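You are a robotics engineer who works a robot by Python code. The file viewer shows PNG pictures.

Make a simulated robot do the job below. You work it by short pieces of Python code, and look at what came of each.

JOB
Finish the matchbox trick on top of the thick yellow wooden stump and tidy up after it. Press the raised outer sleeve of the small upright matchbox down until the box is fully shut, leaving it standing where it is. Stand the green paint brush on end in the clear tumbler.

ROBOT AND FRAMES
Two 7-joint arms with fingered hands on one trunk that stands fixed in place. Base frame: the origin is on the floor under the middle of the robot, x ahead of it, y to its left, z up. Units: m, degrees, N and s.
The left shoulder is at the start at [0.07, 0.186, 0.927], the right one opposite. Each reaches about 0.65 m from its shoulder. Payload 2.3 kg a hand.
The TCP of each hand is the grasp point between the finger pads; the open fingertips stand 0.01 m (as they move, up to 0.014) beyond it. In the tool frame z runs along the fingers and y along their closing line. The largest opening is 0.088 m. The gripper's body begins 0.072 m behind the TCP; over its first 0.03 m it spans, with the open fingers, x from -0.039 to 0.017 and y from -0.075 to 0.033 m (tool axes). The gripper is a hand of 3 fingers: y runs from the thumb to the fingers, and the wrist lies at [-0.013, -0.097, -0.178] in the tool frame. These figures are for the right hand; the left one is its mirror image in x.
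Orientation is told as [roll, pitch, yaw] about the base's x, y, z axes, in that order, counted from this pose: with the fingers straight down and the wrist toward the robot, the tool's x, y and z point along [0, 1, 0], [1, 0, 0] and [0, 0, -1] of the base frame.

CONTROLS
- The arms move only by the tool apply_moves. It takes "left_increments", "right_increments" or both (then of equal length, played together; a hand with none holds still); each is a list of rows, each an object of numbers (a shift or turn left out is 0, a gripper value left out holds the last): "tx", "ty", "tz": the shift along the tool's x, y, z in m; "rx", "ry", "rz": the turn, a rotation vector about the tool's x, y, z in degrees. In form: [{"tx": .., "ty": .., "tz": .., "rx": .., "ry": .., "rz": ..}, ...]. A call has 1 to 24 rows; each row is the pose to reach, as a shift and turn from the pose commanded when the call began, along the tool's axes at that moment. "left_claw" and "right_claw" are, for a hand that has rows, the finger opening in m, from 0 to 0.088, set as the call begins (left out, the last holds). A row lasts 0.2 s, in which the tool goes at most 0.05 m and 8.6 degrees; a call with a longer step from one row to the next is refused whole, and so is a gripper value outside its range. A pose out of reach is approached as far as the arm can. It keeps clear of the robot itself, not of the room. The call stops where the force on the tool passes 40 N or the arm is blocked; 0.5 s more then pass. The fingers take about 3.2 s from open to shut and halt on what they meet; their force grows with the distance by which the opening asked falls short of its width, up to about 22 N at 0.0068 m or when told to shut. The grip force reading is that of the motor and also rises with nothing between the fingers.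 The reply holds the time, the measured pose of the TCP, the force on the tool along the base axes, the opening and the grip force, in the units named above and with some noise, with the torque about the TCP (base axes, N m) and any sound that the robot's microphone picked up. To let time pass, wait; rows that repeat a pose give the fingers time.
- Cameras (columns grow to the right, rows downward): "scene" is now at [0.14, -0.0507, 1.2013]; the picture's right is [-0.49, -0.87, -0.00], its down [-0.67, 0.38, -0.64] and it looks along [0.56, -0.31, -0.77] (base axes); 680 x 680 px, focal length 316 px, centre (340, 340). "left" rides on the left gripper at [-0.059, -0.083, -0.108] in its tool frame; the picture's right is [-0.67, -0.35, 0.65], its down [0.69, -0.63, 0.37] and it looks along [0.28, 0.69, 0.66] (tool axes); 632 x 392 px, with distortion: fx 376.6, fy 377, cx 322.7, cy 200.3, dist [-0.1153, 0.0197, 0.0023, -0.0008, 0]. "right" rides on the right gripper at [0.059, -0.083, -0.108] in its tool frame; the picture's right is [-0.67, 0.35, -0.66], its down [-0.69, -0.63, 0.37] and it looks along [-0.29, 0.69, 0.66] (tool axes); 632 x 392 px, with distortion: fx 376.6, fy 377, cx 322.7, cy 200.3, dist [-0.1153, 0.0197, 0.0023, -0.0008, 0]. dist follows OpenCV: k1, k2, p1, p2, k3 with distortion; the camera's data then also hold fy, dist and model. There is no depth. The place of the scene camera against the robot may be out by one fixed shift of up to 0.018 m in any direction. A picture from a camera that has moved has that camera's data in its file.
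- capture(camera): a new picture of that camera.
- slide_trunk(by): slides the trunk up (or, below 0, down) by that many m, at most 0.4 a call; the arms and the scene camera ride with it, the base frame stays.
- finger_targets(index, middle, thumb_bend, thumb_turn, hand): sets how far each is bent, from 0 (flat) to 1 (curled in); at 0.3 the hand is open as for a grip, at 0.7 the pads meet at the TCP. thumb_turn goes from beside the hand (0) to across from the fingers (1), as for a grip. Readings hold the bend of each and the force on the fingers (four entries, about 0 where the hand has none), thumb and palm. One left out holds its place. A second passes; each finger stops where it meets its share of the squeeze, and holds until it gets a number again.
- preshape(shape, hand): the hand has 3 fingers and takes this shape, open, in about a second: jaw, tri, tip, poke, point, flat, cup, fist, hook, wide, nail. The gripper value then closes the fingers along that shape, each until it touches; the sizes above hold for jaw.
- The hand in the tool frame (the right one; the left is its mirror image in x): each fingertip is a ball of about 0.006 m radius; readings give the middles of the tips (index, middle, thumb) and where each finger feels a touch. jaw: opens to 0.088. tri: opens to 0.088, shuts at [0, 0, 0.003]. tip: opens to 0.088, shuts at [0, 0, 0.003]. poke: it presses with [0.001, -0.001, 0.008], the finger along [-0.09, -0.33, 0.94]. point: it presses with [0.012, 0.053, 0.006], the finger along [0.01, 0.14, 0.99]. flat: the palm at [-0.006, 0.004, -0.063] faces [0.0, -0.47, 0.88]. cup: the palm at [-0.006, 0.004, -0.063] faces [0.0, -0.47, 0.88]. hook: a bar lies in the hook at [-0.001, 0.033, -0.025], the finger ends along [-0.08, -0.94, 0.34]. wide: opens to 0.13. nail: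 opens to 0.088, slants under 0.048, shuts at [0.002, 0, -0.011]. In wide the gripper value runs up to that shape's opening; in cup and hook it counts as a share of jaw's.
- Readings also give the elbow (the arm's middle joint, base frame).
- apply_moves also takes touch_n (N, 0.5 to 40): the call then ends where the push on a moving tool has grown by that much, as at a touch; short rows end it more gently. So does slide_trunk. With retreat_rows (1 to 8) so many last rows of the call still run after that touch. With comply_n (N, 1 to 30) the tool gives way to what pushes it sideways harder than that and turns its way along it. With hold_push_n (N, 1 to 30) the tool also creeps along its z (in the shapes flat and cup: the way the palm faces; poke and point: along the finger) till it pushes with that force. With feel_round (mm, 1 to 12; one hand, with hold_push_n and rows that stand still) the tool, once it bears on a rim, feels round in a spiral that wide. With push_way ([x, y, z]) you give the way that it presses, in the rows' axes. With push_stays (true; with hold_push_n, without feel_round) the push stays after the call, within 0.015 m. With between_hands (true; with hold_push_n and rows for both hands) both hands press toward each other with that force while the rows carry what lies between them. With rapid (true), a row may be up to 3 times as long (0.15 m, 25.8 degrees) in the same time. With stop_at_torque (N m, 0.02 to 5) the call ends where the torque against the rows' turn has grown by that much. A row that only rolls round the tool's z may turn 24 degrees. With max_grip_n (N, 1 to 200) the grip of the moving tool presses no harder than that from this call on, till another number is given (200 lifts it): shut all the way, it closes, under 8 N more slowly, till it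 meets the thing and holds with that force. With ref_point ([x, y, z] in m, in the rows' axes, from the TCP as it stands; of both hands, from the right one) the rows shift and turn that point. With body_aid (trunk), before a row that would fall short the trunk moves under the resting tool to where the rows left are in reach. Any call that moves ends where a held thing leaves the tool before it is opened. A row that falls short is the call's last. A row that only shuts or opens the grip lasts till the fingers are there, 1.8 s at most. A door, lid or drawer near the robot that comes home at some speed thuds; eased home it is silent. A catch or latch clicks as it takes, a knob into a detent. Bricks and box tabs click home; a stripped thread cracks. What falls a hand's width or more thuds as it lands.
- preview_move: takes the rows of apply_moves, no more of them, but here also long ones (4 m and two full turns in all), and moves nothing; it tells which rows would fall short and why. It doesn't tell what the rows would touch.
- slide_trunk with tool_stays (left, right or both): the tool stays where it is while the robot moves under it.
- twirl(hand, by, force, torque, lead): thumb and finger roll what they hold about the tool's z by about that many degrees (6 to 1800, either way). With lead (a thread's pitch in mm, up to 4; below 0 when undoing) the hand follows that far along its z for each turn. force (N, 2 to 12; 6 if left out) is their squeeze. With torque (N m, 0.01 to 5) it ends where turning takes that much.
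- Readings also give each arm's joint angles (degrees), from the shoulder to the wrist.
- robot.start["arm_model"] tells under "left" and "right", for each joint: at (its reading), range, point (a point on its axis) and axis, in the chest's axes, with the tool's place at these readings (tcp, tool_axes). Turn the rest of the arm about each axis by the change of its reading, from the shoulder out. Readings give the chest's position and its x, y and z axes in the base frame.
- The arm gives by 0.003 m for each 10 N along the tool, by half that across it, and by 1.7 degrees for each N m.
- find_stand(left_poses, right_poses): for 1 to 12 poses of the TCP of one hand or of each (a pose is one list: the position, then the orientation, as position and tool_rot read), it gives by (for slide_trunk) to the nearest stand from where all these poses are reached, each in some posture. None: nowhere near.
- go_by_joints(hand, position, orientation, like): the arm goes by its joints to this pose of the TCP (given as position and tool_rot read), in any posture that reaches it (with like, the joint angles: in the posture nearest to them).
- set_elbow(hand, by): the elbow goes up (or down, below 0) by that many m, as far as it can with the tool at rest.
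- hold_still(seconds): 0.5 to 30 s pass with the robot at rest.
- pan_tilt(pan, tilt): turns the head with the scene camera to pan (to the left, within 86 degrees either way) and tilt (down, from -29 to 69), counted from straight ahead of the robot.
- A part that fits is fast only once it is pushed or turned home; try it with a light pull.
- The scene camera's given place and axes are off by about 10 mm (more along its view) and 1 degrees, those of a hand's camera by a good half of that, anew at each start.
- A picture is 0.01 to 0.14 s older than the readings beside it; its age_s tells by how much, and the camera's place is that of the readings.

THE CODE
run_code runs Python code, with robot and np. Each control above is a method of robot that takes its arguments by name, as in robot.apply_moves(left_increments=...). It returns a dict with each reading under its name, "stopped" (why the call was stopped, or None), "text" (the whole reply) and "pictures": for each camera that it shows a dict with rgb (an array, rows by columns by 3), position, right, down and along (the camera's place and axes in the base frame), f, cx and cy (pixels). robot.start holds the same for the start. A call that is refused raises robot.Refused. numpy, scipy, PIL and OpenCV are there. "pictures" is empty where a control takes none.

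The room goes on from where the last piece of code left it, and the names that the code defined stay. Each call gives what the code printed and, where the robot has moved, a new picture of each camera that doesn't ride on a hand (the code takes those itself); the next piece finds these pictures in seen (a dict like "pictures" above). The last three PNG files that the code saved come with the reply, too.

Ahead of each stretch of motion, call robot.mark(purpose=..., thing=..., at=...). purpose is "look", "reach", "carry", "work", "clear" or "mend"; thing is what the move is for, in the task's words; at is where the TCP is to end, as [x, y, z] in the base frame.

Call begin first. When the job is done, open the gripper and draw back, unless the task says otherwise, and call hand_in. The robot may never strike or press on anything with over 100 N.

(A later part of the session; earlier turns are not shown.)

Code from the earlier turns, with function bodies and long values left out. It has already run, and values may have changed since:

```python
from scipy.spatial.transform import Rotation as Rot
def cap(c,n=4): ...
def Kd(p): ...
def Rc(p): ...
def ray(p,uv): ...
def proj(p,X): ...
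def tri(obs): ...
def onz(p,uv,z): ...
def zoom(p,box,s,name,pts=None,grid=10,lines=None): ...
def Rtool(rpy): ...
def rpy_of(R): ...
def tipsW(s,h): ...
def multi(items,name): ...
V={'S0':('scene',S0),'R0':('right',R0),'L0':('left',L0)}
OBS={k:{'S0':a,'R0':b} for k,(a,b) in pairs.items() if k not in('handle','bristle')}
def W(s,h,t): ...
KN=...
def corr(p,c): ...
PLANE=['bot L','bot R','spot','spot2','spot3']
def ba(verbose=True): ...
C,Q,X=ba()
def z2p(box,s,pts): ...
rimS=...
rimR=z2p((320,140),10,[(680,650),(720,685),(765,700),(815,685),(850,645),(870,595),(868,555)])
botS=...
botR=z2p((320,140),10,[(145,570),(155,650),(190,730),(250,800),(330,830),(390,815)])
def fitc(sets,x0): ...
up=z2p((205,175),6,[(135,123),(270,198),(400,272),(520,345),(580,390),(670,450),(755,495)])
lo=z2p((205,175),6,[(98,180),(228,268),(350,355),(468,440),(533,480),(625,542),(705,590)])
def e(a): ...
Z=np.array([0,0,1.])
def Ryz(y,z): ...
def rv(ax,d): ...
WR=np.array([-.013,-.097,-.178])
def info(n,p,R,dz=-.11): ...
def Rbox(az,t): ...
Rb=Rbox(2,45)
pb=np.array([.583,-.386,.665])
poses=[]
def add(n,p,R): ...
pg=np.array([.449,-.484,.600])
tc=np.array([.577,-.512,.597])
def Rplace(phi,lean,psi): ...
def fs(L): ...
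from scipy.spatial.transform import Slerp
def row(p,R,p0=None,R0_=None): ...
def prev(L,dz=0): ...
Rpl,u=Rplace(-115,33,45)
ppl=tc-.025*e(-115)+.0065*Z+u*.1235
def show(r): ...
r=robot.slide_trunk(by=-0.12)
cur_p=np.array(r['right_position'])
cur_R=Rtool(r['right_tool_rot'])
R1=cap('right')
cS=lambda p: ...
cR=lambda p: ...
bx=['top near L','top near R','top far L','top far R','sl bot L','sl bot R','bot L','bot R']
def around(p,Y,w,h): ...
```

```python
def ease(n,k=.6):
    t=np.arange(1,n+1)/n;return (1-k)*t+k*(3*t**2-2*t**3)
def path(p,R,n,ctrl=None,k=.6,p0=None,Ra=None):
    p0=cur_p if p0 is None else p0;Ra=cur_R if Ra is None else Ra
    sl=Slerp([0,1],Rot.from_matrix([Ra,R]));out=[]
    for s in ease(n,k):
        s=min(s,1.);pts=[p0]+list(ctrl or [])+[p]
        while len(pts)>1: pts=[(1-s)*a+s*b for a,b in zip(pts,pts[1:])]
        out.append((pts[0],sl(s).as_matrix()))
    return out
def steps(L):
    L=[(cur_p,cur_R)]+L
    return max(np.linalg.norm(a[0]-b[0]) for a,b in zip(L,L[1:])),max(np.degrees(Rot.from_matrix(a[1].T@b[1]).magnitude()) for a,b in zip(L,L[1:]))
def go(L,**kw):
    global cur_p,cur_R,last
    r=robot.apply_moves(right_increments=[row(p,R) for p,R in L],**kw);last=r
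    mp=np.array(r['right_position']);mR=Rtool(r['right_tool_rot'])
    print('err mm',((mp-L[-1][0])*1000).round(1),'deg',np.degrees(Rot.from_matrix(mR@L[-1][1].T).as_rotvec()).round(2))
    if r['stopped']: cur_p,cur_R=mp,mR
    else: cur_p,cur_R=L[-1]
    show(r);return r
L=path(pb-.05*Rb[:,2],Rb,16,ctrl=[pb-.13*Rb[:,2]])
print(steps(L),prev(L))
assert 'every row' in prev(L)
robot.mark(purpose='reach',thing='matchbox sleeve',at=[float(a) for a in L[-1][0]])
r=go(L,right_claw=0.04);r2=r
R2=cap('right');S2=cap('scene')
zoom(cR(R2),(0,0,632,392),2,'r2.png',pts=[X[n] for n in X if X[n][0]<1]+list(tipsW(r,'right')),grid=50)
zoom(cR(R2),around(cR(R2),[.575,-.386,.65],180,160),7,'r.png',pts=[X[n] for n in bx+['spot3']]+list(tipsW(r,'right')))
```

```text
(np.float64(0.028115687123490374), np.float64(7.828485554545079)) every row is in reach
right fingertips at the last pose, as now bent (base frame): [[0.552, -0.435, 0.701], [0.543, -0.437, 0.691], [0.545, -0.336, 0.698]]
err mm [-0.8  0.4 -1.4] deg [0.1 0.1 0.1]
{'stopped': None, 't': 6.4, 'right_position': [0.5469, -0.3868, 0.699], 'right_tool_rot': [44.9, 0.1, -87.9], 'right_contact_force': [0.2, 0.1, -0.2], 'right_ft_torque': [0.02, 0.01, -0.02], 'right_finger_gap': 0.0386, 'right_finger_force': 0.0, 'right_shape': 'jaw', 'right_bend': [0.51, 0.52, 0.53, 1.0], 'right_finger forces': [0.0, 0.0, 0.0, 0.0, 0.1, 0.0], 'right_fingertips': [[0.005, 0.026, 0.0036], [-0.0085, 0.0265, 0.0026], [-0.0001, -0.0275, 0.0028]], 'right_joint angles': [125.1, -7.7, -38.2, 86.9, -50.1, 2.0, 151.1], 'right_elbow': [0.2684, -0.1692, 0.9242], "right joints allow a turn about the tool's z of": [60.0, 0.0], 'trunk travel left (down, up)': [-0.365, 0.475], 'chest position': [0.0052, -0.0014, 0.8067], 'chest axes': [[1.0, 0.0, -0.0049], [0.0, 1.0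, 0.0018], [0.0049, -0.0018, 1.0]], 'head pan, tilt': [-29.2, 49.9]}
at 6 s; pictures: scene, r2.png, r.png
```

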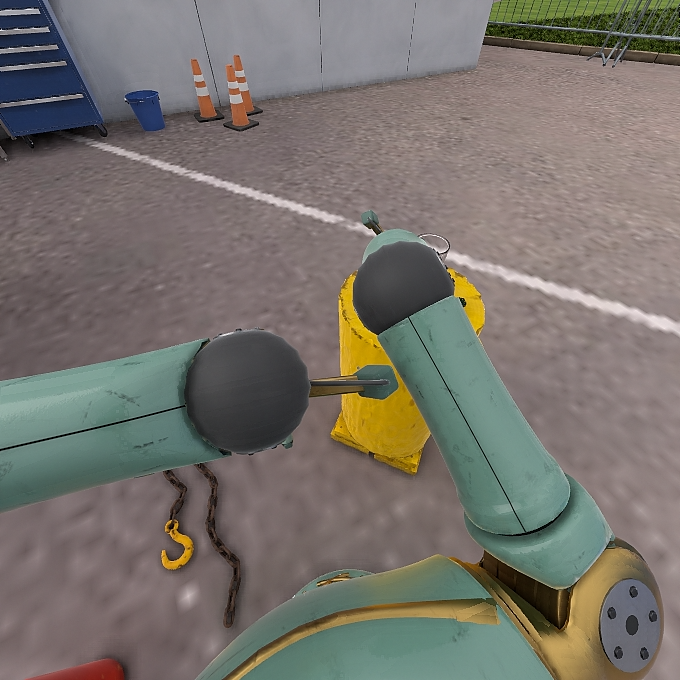

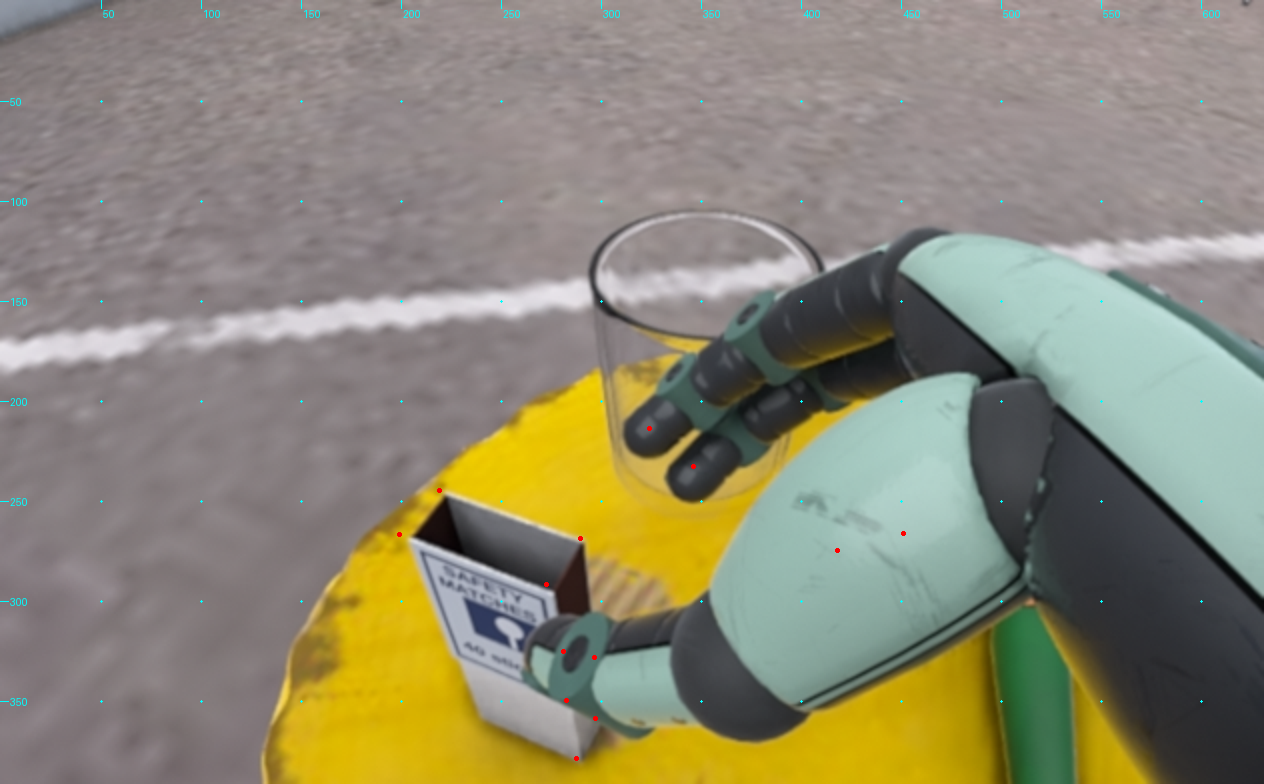

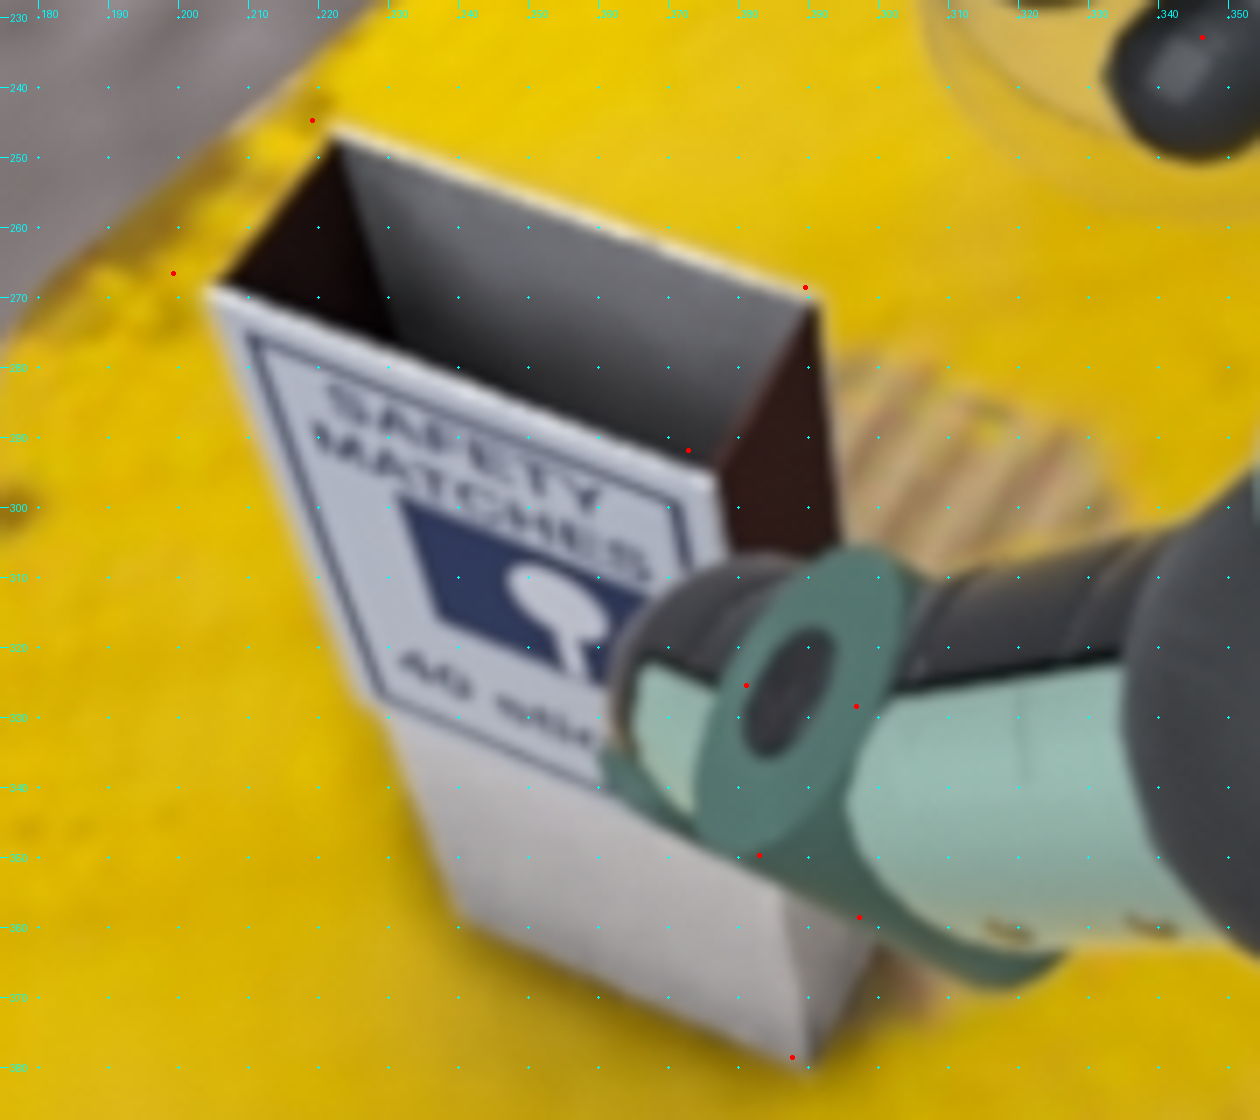

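```python
V['R1']=('right',R1);V['R2']=('right',R2)
b1=around(cR(R1),[.57,-.386,.63],110,100);b2=around(cR(R2),[.575,-.386,.65],180,160)
for n,q in {'top near L':(930,272),'top near R':(1018,378),'top far L':(995,133),'top far R':(1088,238),'sl bot L':(540,555),'sl bot R':(625,655),'bot L':(288,748),'bot R':(368,842),'spot3':(55,745)}.items(): OBS[n]['R1']=z2p(b1,11,[q])[0]
for n,q in {'top near L':(712,480),'top near R':(820,298),'top far L':(204,289),'top far R':(338,123),'bot L':(806,1075)}.items(): OBS[n]['R2']=z2p(b2,7,[q])[0]
t2=tipsW(r2,'right')
KN+= [('R2',t2[0],(323,216.3),1.5),('R2',t2[1],(344.5,238.5),1.5)]
C,Q,X=ba()
top=np.array([X[n] for n in bx[:4]]);print(top.mean(0))
zt=np.mean([X[n][2] for n in PLANE]);ztop=top[:,2].mean()
T=np.array([onz(Q['R2'],OBS[n]['R2'],ztop) for n in bx[:4]]);print(T,T.mean(0))
for a,b in((0,2),(1,3)): d=T[b]-T[a];print(np.degrees(np.arctan2(d[1],d[0])),np.linalg.norm(d))
B=[onz(Q['R2'],q,zt) for q in z2p(b2,7,[(806,1075),(457,918)])];print(B)
zoom(Q['R2'],(280,90,430,270),7,'r.png',pts=t2)
```

```text
cost 8.611364044221716
scene [-0.5  5.5 -1.3] [-0.33 -0.54 -0.52]
right [ 1.5 -0.3  2.4] [-0.48 -0.07 -0.25]
left [-3.8  2.6 -5.6] [ 0.36 -0.33 -0.06]
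top near L [ 0.5615 -0.3798  0.6806] [0.9 1.4 1.6] {'S0': [-0.1, 0.1], 'R0': [-0.5, -0.3], 'R1': [-0.4, -0.0], 'R2': [0.1, -0.3]}
top near R [ 0.561  -0.3935  0.6816] [0.8 1.4 1.6] {'S0': [-0.1, -0.2], 'R0': [0.0, 0.1], 'R1': [0.1, -0.0], 'R2': [-0.0, 0.1]}
top far L [ 0.5973 -0.3787  0.6818] [1.3 1.5 1.8] {'S0': [0.2, 0.3], 'R0': [0.0, -0.0], 'R1': [0.4, 0.1], 'R2': [-0.1, 0.1]}
top far R [ 0.5962 -0.3928  0.6831] [1.2 1.5 1.8] {'S0': [0.3, -0.2], 'R0': [0.3, 0.3], 'R1': [0.3, -0.1], 'R2': [-0.1, 0.3]}
sl bot L [ 0.561  -0.3793  0.6291] [2.7 1.5 2.4] {'S0': [-0.0, 0.2], 'R0': [0.0, -0.2], 'R1': [0.0, 0.1]}
sl bot R [ 0.5598 -0.3928  0.6298] [2.7 1.5 2.4] {'S0': [-0.0, -0.1], 'R0': [-0.0, 0.1], 'R1': [0.0, -0.0]}
bot L [ 0.5622 -0.3795  0.5894] [1.  1.3 1.9] {'S0': [-0.4, 0.4], 'R0': [-0.0, -0.3], 'L0': [0.1, -0.1], 'R1': [-0.1, 0.0], 'R2': [0.0, -0.1]}
bot R [ 0.5621 -0.3933  0.5894] [1.7 1.5 2. ] {'S0': [-0.1, -0.1], 'R0': [-0.1, 0.2], 'R1': [0.0, -0.1]}
spot [ 0.5068 -0.4843  0.5894] [1.5 1.6 2. ] {'S0': [-0.1, -0.2], 'R0': [-0.1, 0.1]}
spot2 [ 0.485  -0.5018  0.5894] [1.5 1.6 2. ] {'S0': [-0.0, -0.0], 'R0': [-0.0, 0.0]}
spot3 [ 0.5291 -0.359   0.5894] [1.4 1.4 1.9] {'S0': [0.2, 0.0], 'R0': [0.1, -0.0], 'L0': [0.0, -0.0], 'R1': [-0.2, -0.1]}
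nail1 [ 0.5271 -0.2624  0.0881] [ 4.3  2.6 11.7] {'S0': [0.5, 0.1], 'R0': [-0.0, 0.0], 'L0': [-0.2, -0.0]}
nail2 [ 0.3384 -0.4096  0.0834] [ 3.7  3.9 15.7] {'S0': [0.0, 0.1], 'R0': [0.0, -0.0]}
cone1 [ 4.3222 -1.1329  0.4529] [121.4  31.3  18.7] {'S0': [-0.1, 0.1], 'R0': [0.1, 0.0]}
cone2 [ 3.7633 -1.0845  0.0165] [59.2 17.9 13.6] {'S0': [-0.0, -0.1], 'R0': [-0.1, 0.1]}
cone3 [ 4.1396 -1.2576  0.0147] [68.5 21.3 13.8] {'S0': [-0.0, 0.0], 'R0': [0.0, -0.0]}
cone4 [ 4.1315 -0.8345  0.0152] [66.7 16.5 13.6] {'S0': [0.1, -0.1], 'R0': [-0.1, -0.0]}
cab1 [4.1672 0.9175 0.3105] [201.4  51.1  42.4] {'S0': [-0.1, 0.1], 'L0': [0.0, -0.1]}
cab2 [4.1858e+00 2.9200e-01 4.0000e-04] [60.6 15.6 10. ] {'S0': [0.1, -0.1], 'L0': [0.0, 0.2]}
base [ 0.2989 -0.4072  0.0035] [3.  3.6 9.9] {'S0': [-0.2, 0.0], 'R0': [0.1, 0.1]}
[ 0.57899872 -0.38622692  0.68178058]
[[ 0.56099079 -0.37900788  0.68178058]
 [ 0.5609363  -0.39344182  0.68178058]
 [ 0.59734055 -0.37880986  0.68178058]
 [ 0.59712833 -0.39387844  0.68178058]] [ 0.57909899 -0.3862845   0.68178058]
0.3121178102880622 0.03635030509794522
-0.691191118684325 0.036194663120661295
[array([ 0.56219409, -0.37945148,  0.58939903]), array([ 0.59675211, -0.37973755,  0.58939903])]
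at 6 s; pictures: r.png
```

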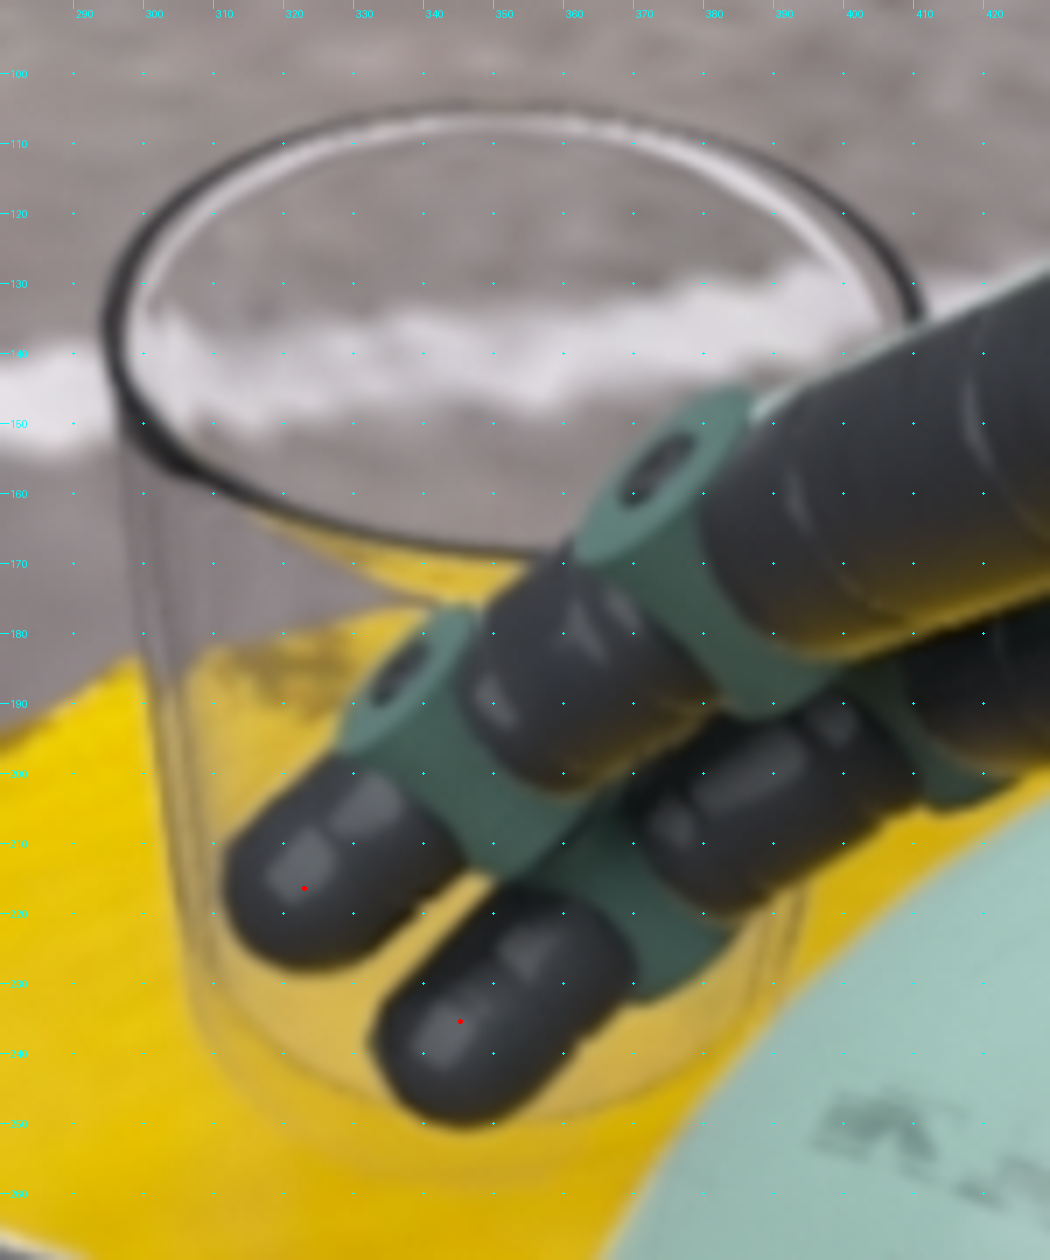

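```python
Rb=Rbox(0,45);pb=np.array([.579,-.387,.667])
L=path(pb,Rb,5)
print(prev(L+[(pb-d*Z,Rb) for d in np.arange(.005,.046,.005)]))
robot.mark(purpose='reach',thing='matchbox sleeve',at=[float(a) for a in pb])
r=go(L);r3=r
R3=cap('right')
t=tipsW(r,'right');print(t)
b3=around(cR(R3),[.579,-.386,.65],180,160)
zoom(cR(R3),b3,7,'r.png',pts=[X[n] for n in bx+['spot3']]+list(t))
```

```text
every row is in reach
right fingertips at the last pose, as now bent (base frame): [[0.583, -0.412, 0.621], [0.573, -0.412, 0.612], [0.579, -0.359, 0.619]]
err mm [-0.8  0.8 -0.2] deg [0.3 0.2 0. ]
{'stopped': None, 't': 7.8, 'right_position': [0.5782, -0.3862, 0.6668], 'right_tool_rot': [44.8, 0.3, -90.0], 'right_contact_force': [0.0, 0.6, -0.2], 'right_ft_torque': [-0.01, -0.04, -0.05], 'right_finger_gap': 0.0386, 'right_finger_force': 0.1, 'right_shape': 'jaw', 'right_bend': [0.51, 0.52, 0.53, 1.0], 'right_finger forces': [0.1, 0.1, 0.0, 0.0, 0.1, 0.2], 'right_fingertips': [[0.005, 0.026, 0.0036], [-0.0085, 0.0265, 0.0026], [-0.0001, -0.0275, 0.0028]], 'right_joint angles': [115.9, -2.9, -33.5, 71.6, -48.0, -7.3, 150.6], 'right_elbow': [0.2835, -0.1847, 0.89], "right joints allow a turn about the tool's z of": [40.0, -130.0], 'trunk travel left (down, up)': [-0.365, 0.475], 'chest position': [0.0055, -0.0015, 0.8067], 'chest axes': [[1.0, 0.0, -0.0052], [0.0, 1.0, 0.0019], [0.0052, -0.0019, 1.0]], 'head pan, tilt': [-29.2, 49.9]}
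[[ 0.58428454 -0.41220472  0.66763257]
 [ 0.5740007  -0.41265862  0.65882708]
 [ 0.58010202 -0.35868961  0.66488676]]
at 8 s; pictures: scene, r.png
```

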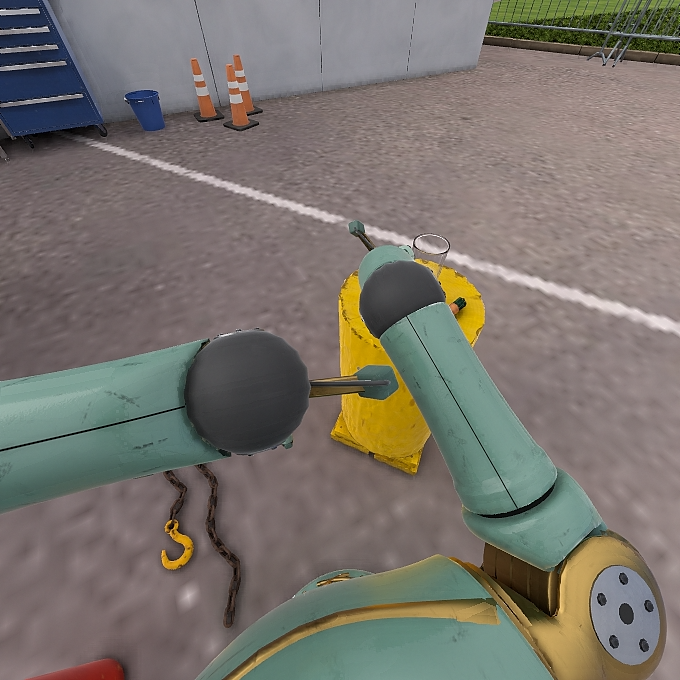

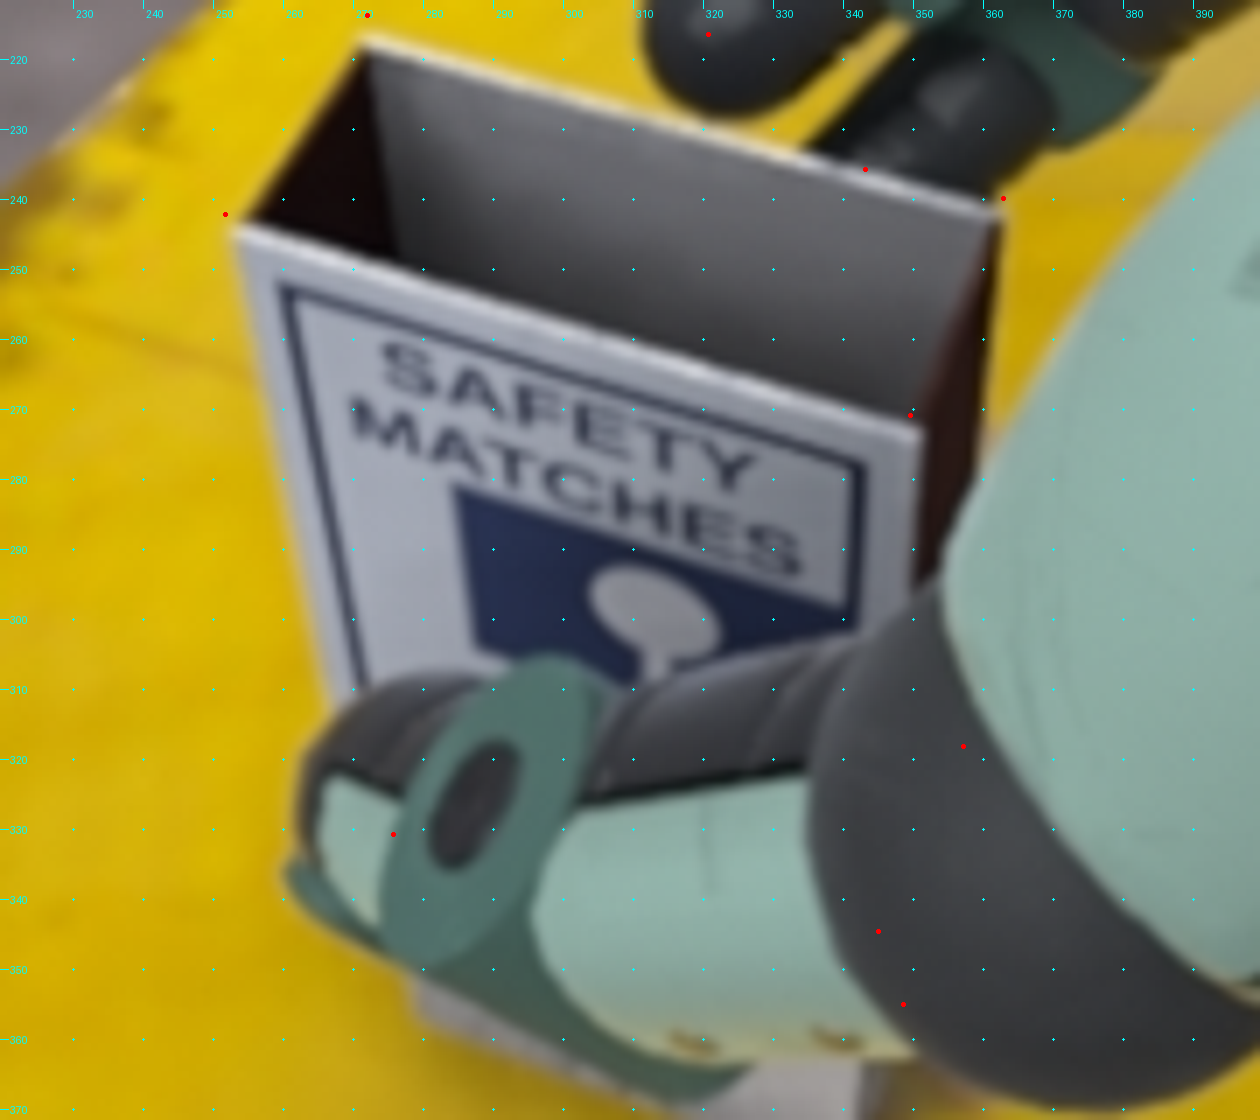

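```python
robot.mark(purpose='reach',thing='matchbox sleeve',at=[float(a) for a in pb])
r=go([(pb,Rb)],right_claw=0.0,max_grip_n=5);r4=r
R4=cap('right')
t=tipsW(r,'right');print(t)
zoom(cR(R4),b3,7,'r.png',pts=[X[n] for n in bx+['spot3']]+list(t))
```

```text
err mm [-0.8  0.8 -0.1] deg [0.3 0.2 0.1]
{'stopped': None, 't': 9.5, 'right_position': [0.5782, -0.3862, 0.6669], 'right_tool_rot': [44.8, 0.3, -89.9], 'right_contact_force': [0.1, -0.3, 0.0], 'right_mean force': [-0.26, 0.0, 0.11], 'right_ft_torque': [0.01, 0.01, -0.03], 'right_finger_gap': 0.0077, 'right_finger_force': 5.5, 'right_shape': 'jaw', 'right_bend': [0.66, 0.66, 0.64, 1.0], 'right_finger forces': [5.1, 1.1, 0.0, 0.0, 6.3, 0.0], 'right_fingertips': [[0.0057, 0.0074, 0.004], [-0.0087, 0.0106, 0.0034], [0.0005, -0.0147, 0.0028]], 'right_touch': [[0.0043, 0.0042, 0.0039], [-0.0097, 0.0047, 0.0035], [0.0001, -0.0106, 0.0032]], 'right_joint angles': [115.9, -2.8, -33.5, 71.6, -48.0, -7.3, 150.6], 'right_elbow': [0.2835, -0.1847, 0.89], "right joints allow a turn about the tool's z of": [40.0, -130.0], 'trunk travel left (down, up)': [-0.365, 0.475], 'chest position': [0.0054, -0.0015, 0.8067], 'chest axes': [[1.0, 0.0, -0.0051], [0.0, 1.0, 0.0018], [0.0051, -0.0018, 1.0]], 'head pan, tilt': [-29.2, 49.9]}
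[[ 0.58507601 -0.39359408  0.66803937]
 [ 0.57444092 -0.3967617   0.65830176]
 [ 0.58050209 -0.3714876   0.66534251]]
at 10 s; pictures: scene, r.png
```

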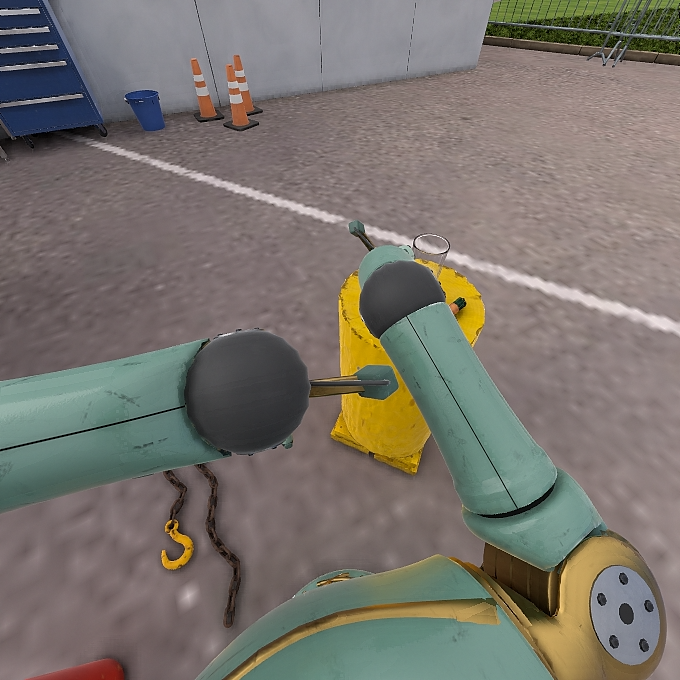

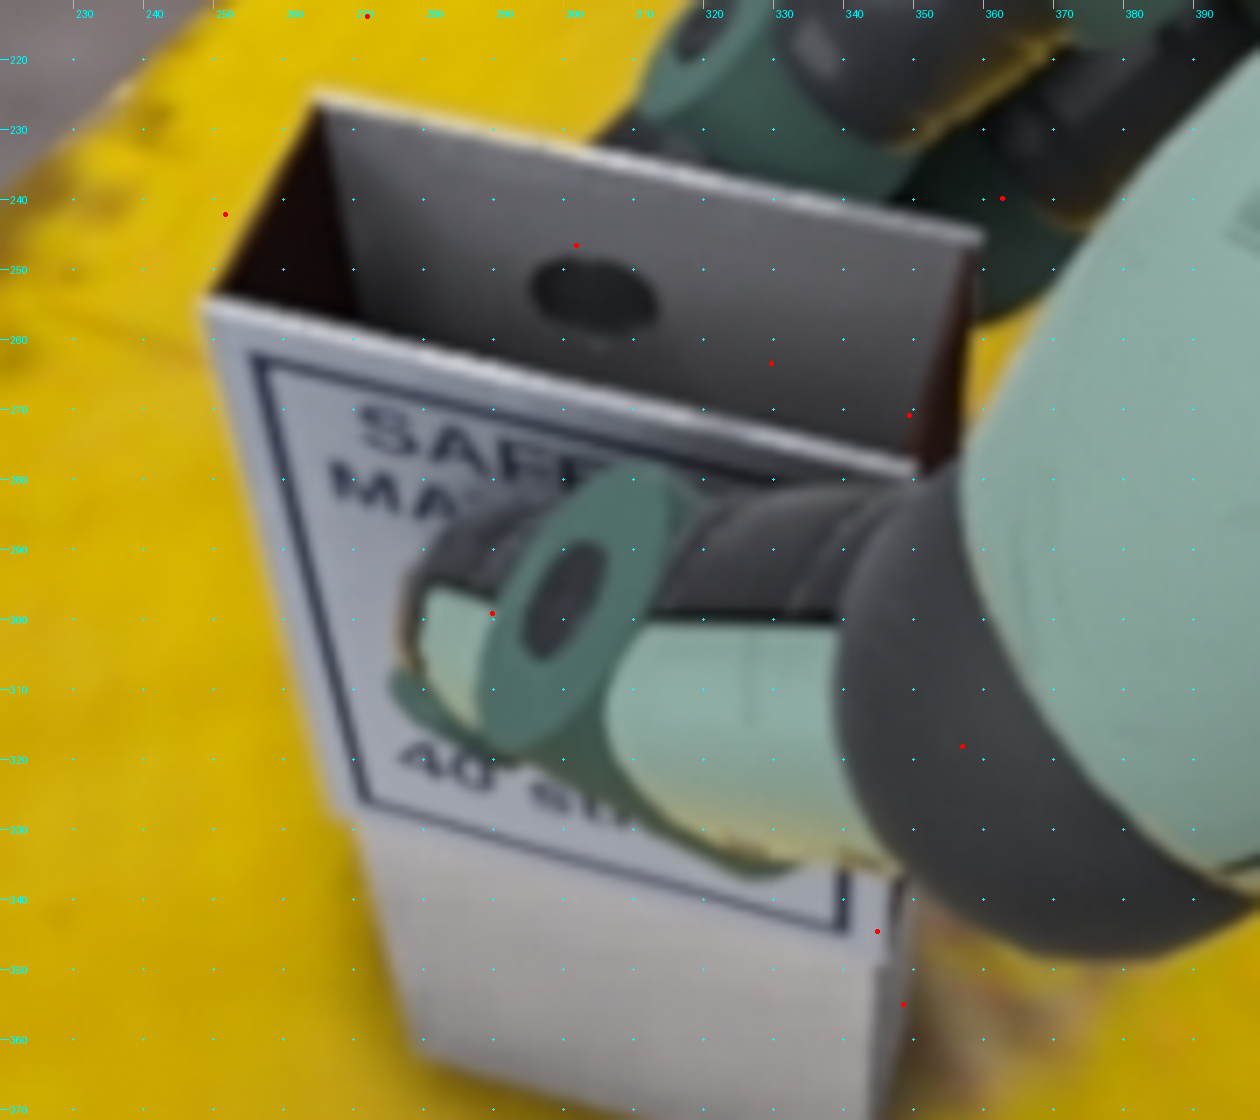

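```python
q=cR(R4)
T=np.array([onz(q,a,.681) for a in z2p(b3,7,[(917,468),(985,232),(199,303),(316,88)])]);print(T,T.mean(0))
T3=np.array([onz(cR(R3),a,.681) for a in z2p(b3,7,[(922,431),(1004,207),(231,231),(366,34)])]);print(T3,T3.mean(0))
print([onz(q,a,zt-.0008) for a in z2p(b3,7,[(418,1052),(630,1118)])])
zoom(q,(0,0,632,392),2,'r2.png',grid=50)
```

```text
[[ 0.56013901 -0.37677014  0.681     ]
 [ 0.56130097 -0.39162152  0.681     ]
 [ 0.59621197 -0.37374117  0.681     ]
 [ 0.5974762  -0.38887397  0.681     ]] [ 0.57878204 -0.3827517   0.681     ]
[[ 0.5606414  -0.37881894  0.681     ]
 [ 0.56094169 -0.39349819  0.681     ]
 [ 0.59698988 -0.37840561  0.681     ]
 [ 0.59680421 -0.3934075   0.681     ]] [ 0.5788443  -0.38603256  0.681     ]
[array([ 0.59513934, -0.37723986,  0.58859903]), array([ 0.57835588, -0.37822904,  0.58859903])]
at 10 s; pictures: r2.png
```

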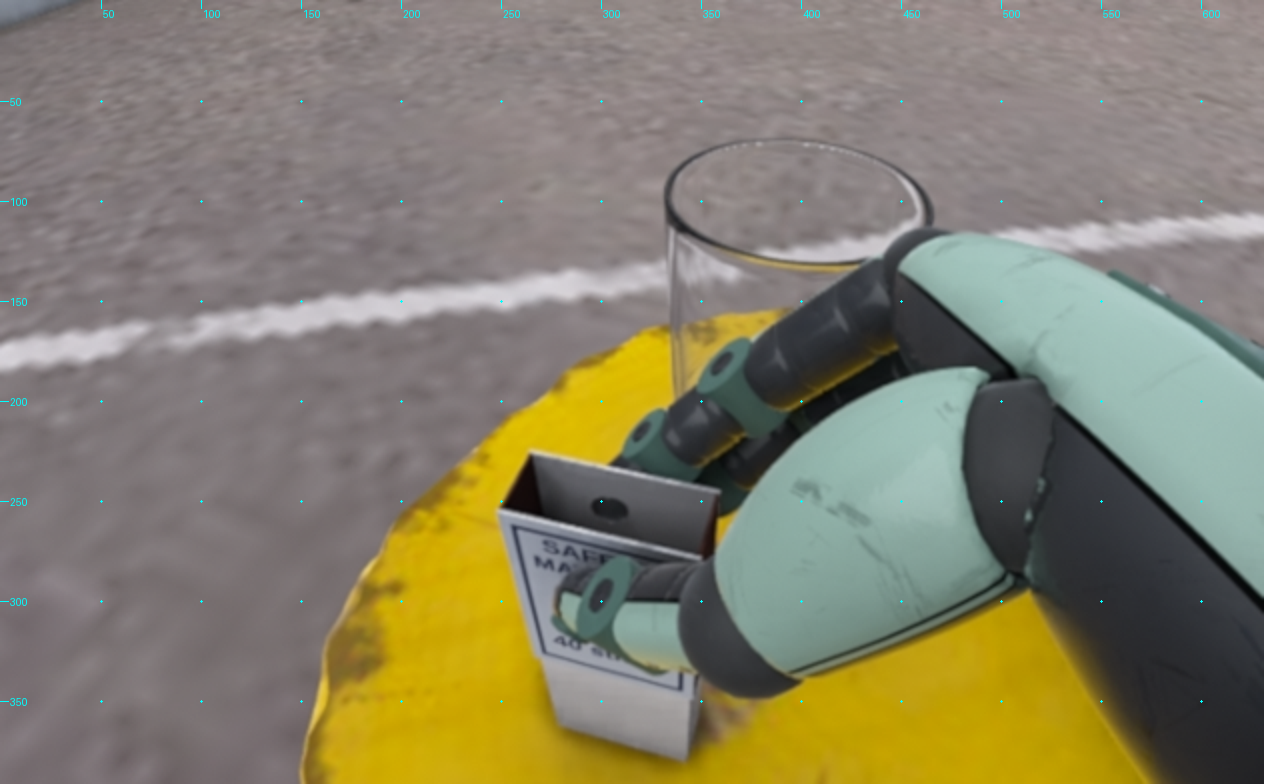

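```python
L=[(pb+np.array([0,-.0018*min(1,d/.012),-d]),Rb) for d in [.004,.009,.014,.019,.024,.029,.033,.036,.038,.040,.0415,.043]]
robot.mark(purpose='work',thing='matchbox sleeve',at=[float(a) for a in L[-3][0]])
r=go(L,touch_n=5);r5=r
R5=cap('right');q=cR(R5)
zoom(q,b3,7,'r.png')
```

```text
err mm [-0.5  0.4  0.9] deg [0.2 0.2 0.1]
{'stopped': "stopped in row 12 (right hand): the force on the tool changed by as much as was asked; the commanded pose now lies on the row's line, as far along as the tool got", 't': 12.9, 'right_position': [0.5785, -0.3884, 0.6249], 'right_tool_rot': [44.8, 0.2, -89.9], 'right_contact_force': [-0.3, -0.5, 2.8], 'right_ft_torque': [0.01, -0.05, 0.04], 'right_finger_gap': 0.0078, 'right_finger_force': 5.0, 'right_shape': 'jaw', 'right_bend': [0.66, 0.66, 0.63, 1.0], 'right_finger forces': [5.6, 1.6, 0.1, 0.0, 6.5, 0.0], 'right_fingertips': [[0.0057, 0.0074, 0.004], [-0.0087, 0.0106, 0.0034], [0.0005, -0.0147, 0.0028]], 'right_touch': [[0.0049, 0.0047, 0.0043], [-0.0095, 0.0047, 0.0029], [0.0006, -0.0098, 0.0034]], 'right_joint angles': [106.0, -5.4, -40.2, 68.6, -43.7, -2.7, 155.8], 'right_elbow': [0.2921, -0.1795, 0.8524], "right joints allow a turn about the tool's z of": [40.0, -120.0], 'trunk travel left (down, up)': [-0.365, 0.475], 'chest position': [0.005, -0.0012, 0.8067], 'chest axes': [[1.0, 0.0, -0.0046], [0.0, 1.0, 0.0014], [0.0046, -0.0014, 1.0]], 'head pan, tilt': [-29.2, 49.9], 'heard': 'thud', 'stopped in row 12 (right hand)': "the force on the tool changed by as much as was asked; the commanded pose now lies on the row's line, as far along as the tool got"}
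at 13 s; pictures: scene, r.png
```

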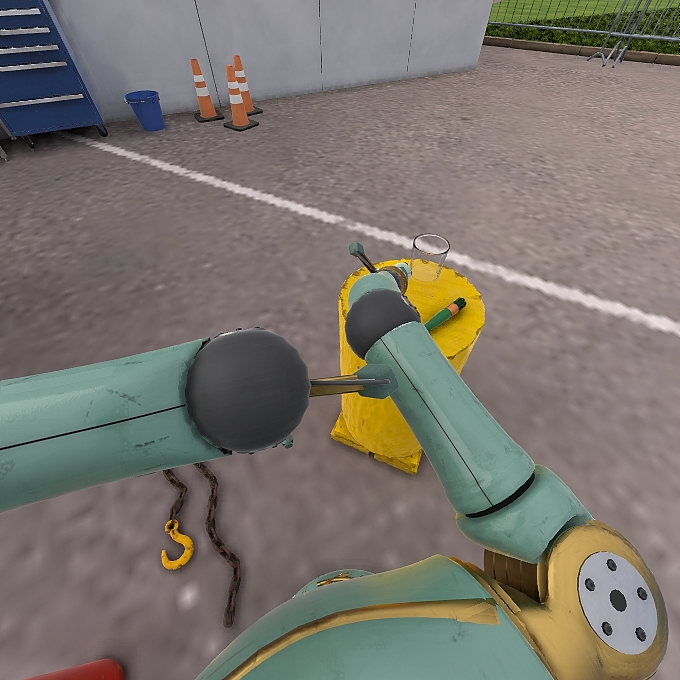

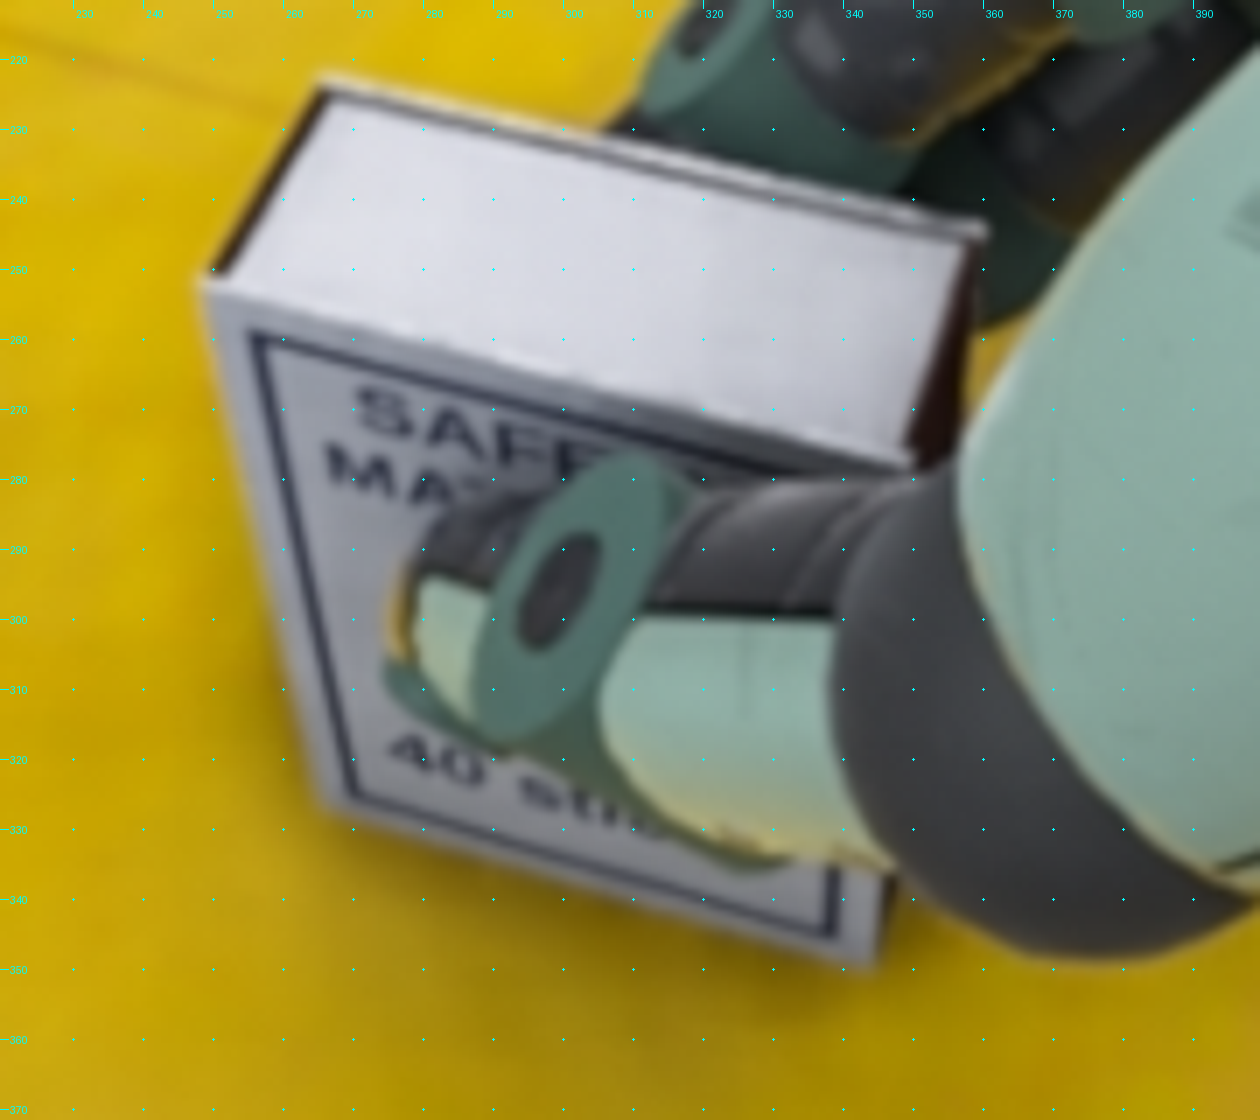

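```python
cur_p=np.array([.579,-.3888,.6249]);cur_R=Rb
robot.mark(purpose='clear',thing='matchbox',at=[float(a) for a in cur_p])
r=go([(cur_p,cur_R)],right_claw=0.044)
R6=cap('right');zoom(cR(R6),(0,0,632,392),2,'r2.png',grid=50)
zt=.589
for a,b,z in zip(up,lo,np.linspace(.007,.012,7)):
    m=(np.array(a)+b)/2;c=onz(Q['R0'],m,zt+z);d=np.linalg.norm(c-Q['R0']['position'])*np.arccos(ray(Q['R0'],a)[1]@ray(Q['R0'],b)[1]);print(c.round(4),round(d,4))
print(onz(Q['R0'],(218.5,197),zt+.007),onz(Q['R0'],(328,266.5),zt+.012))
print([onz(Q['R2'],a,zt+.01) for a in [(516.5,355),(519,388)]])
rim2=z2p((280,90),7,[(113,330),(140,245),(200,182),(300,132),(400,111),(500,104),(600,111),(700,135),(800,182),(870,240),(915,310),(545,557),(430,549),(330,530),(240,497),(122,395)])
print('rim',fitc([(Q['S0'],rimS),(Q['R0'],rimR),(Q['R2'],rim2)],[.56,-.5,.67,.035]))
bot2=z2p((280,90),7,[(225,985),(290,1055),(380,1100),(540,1116),(620,1100),(700,1055),(745,995)])
print('bot',fitc([(Q['S0'],botS),(Q['R0'],botR),(Q['R2'],bot2)],[.56,-.5,.59,.03]))
zoom(Q['R1'],(265,135,405,250),9,'r.png')
```

```text
err mm [-1.  -0.4 -0.4] deg [0.2 0.3 0.1]
{'stopped': None, 't': 14.3, 'right_position': [0.578, -0.3892, 0.6245], 'right_tool_rot': [44.7, 0.2, -89.9], 'right_contact_force': [0.0, 0.2, 0.2], 'right_mean force': [0.04, -0.1, 0.74], 'right_ft_torque': [0.02, -0.03, 0.05], 'right_finger_gap': 0.0433, 'right_finger_force': 0.1, 'right_shape': 'jaw', 'right_bend': [0.5, 0.5, 0.51, 1.0], 'right_finger forces': [0.1, 0.0, 0.0, 0.0, 0.0, 0.0], 'right_fingertips': [[0.0054, 0.0281, 0.0037], [-0.009, 0.0285, 0.0029], [-0.0008, -0.0296, 0.0032]], 'right_joint angles': [106.0, -5.5, -40.4, 68.8, -43.6, -2.7, 155.9], 'right_elbow': [0.2921, -0.1795, 0.8524], "right joints allow a turn about the tool's z of": [40.0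, -120.0], 'trunk travel left (down, up)': [-0.365, 0.475], 'chest position': [0.0055, -0.0015, 0.8067], 'chest axes': [[1.0, 0.0, -0.0052], [0.0, 1.0, 0.0018], [0.0052, -0.0018, 1.0]], 'head pan, tilt': [-29.2, 49.9]}
[ 0.4239 -0.3633  0.596 ] 0.0129
[ 0.4307 -0.3934  0.5968] 0.016
[ 0.4368 -0.4238  0.5977] 0.0194
[ 0.4423 -0.4543  0.5985] 0.0223
[ 0.4448 -0.471   0.5993] 0.0211
[ 0.449  -0.4961  0.6002] 0.0217
[ 0.4546 -0.5188  0.601 ] 0.0233
[ 0.42159782 -0.35651037  0.596     ] [ 0.45481956 -0.52233797  0.601     ]
[array([ 0.43898838, -0.44028125,  0.599     ]), array([ 0.43625044, -0.41999051,  0.599     ])]
rim (array([ 0.5733, -0.5103,  0.6798,  0.0389]), np.float64(0.0008))
bot (array([ 0.5729, -0.5097,  0.6   ,  0.0319]), np.float64(0.001))
at 14 s; pictures: scene, r2.png, r.png
```

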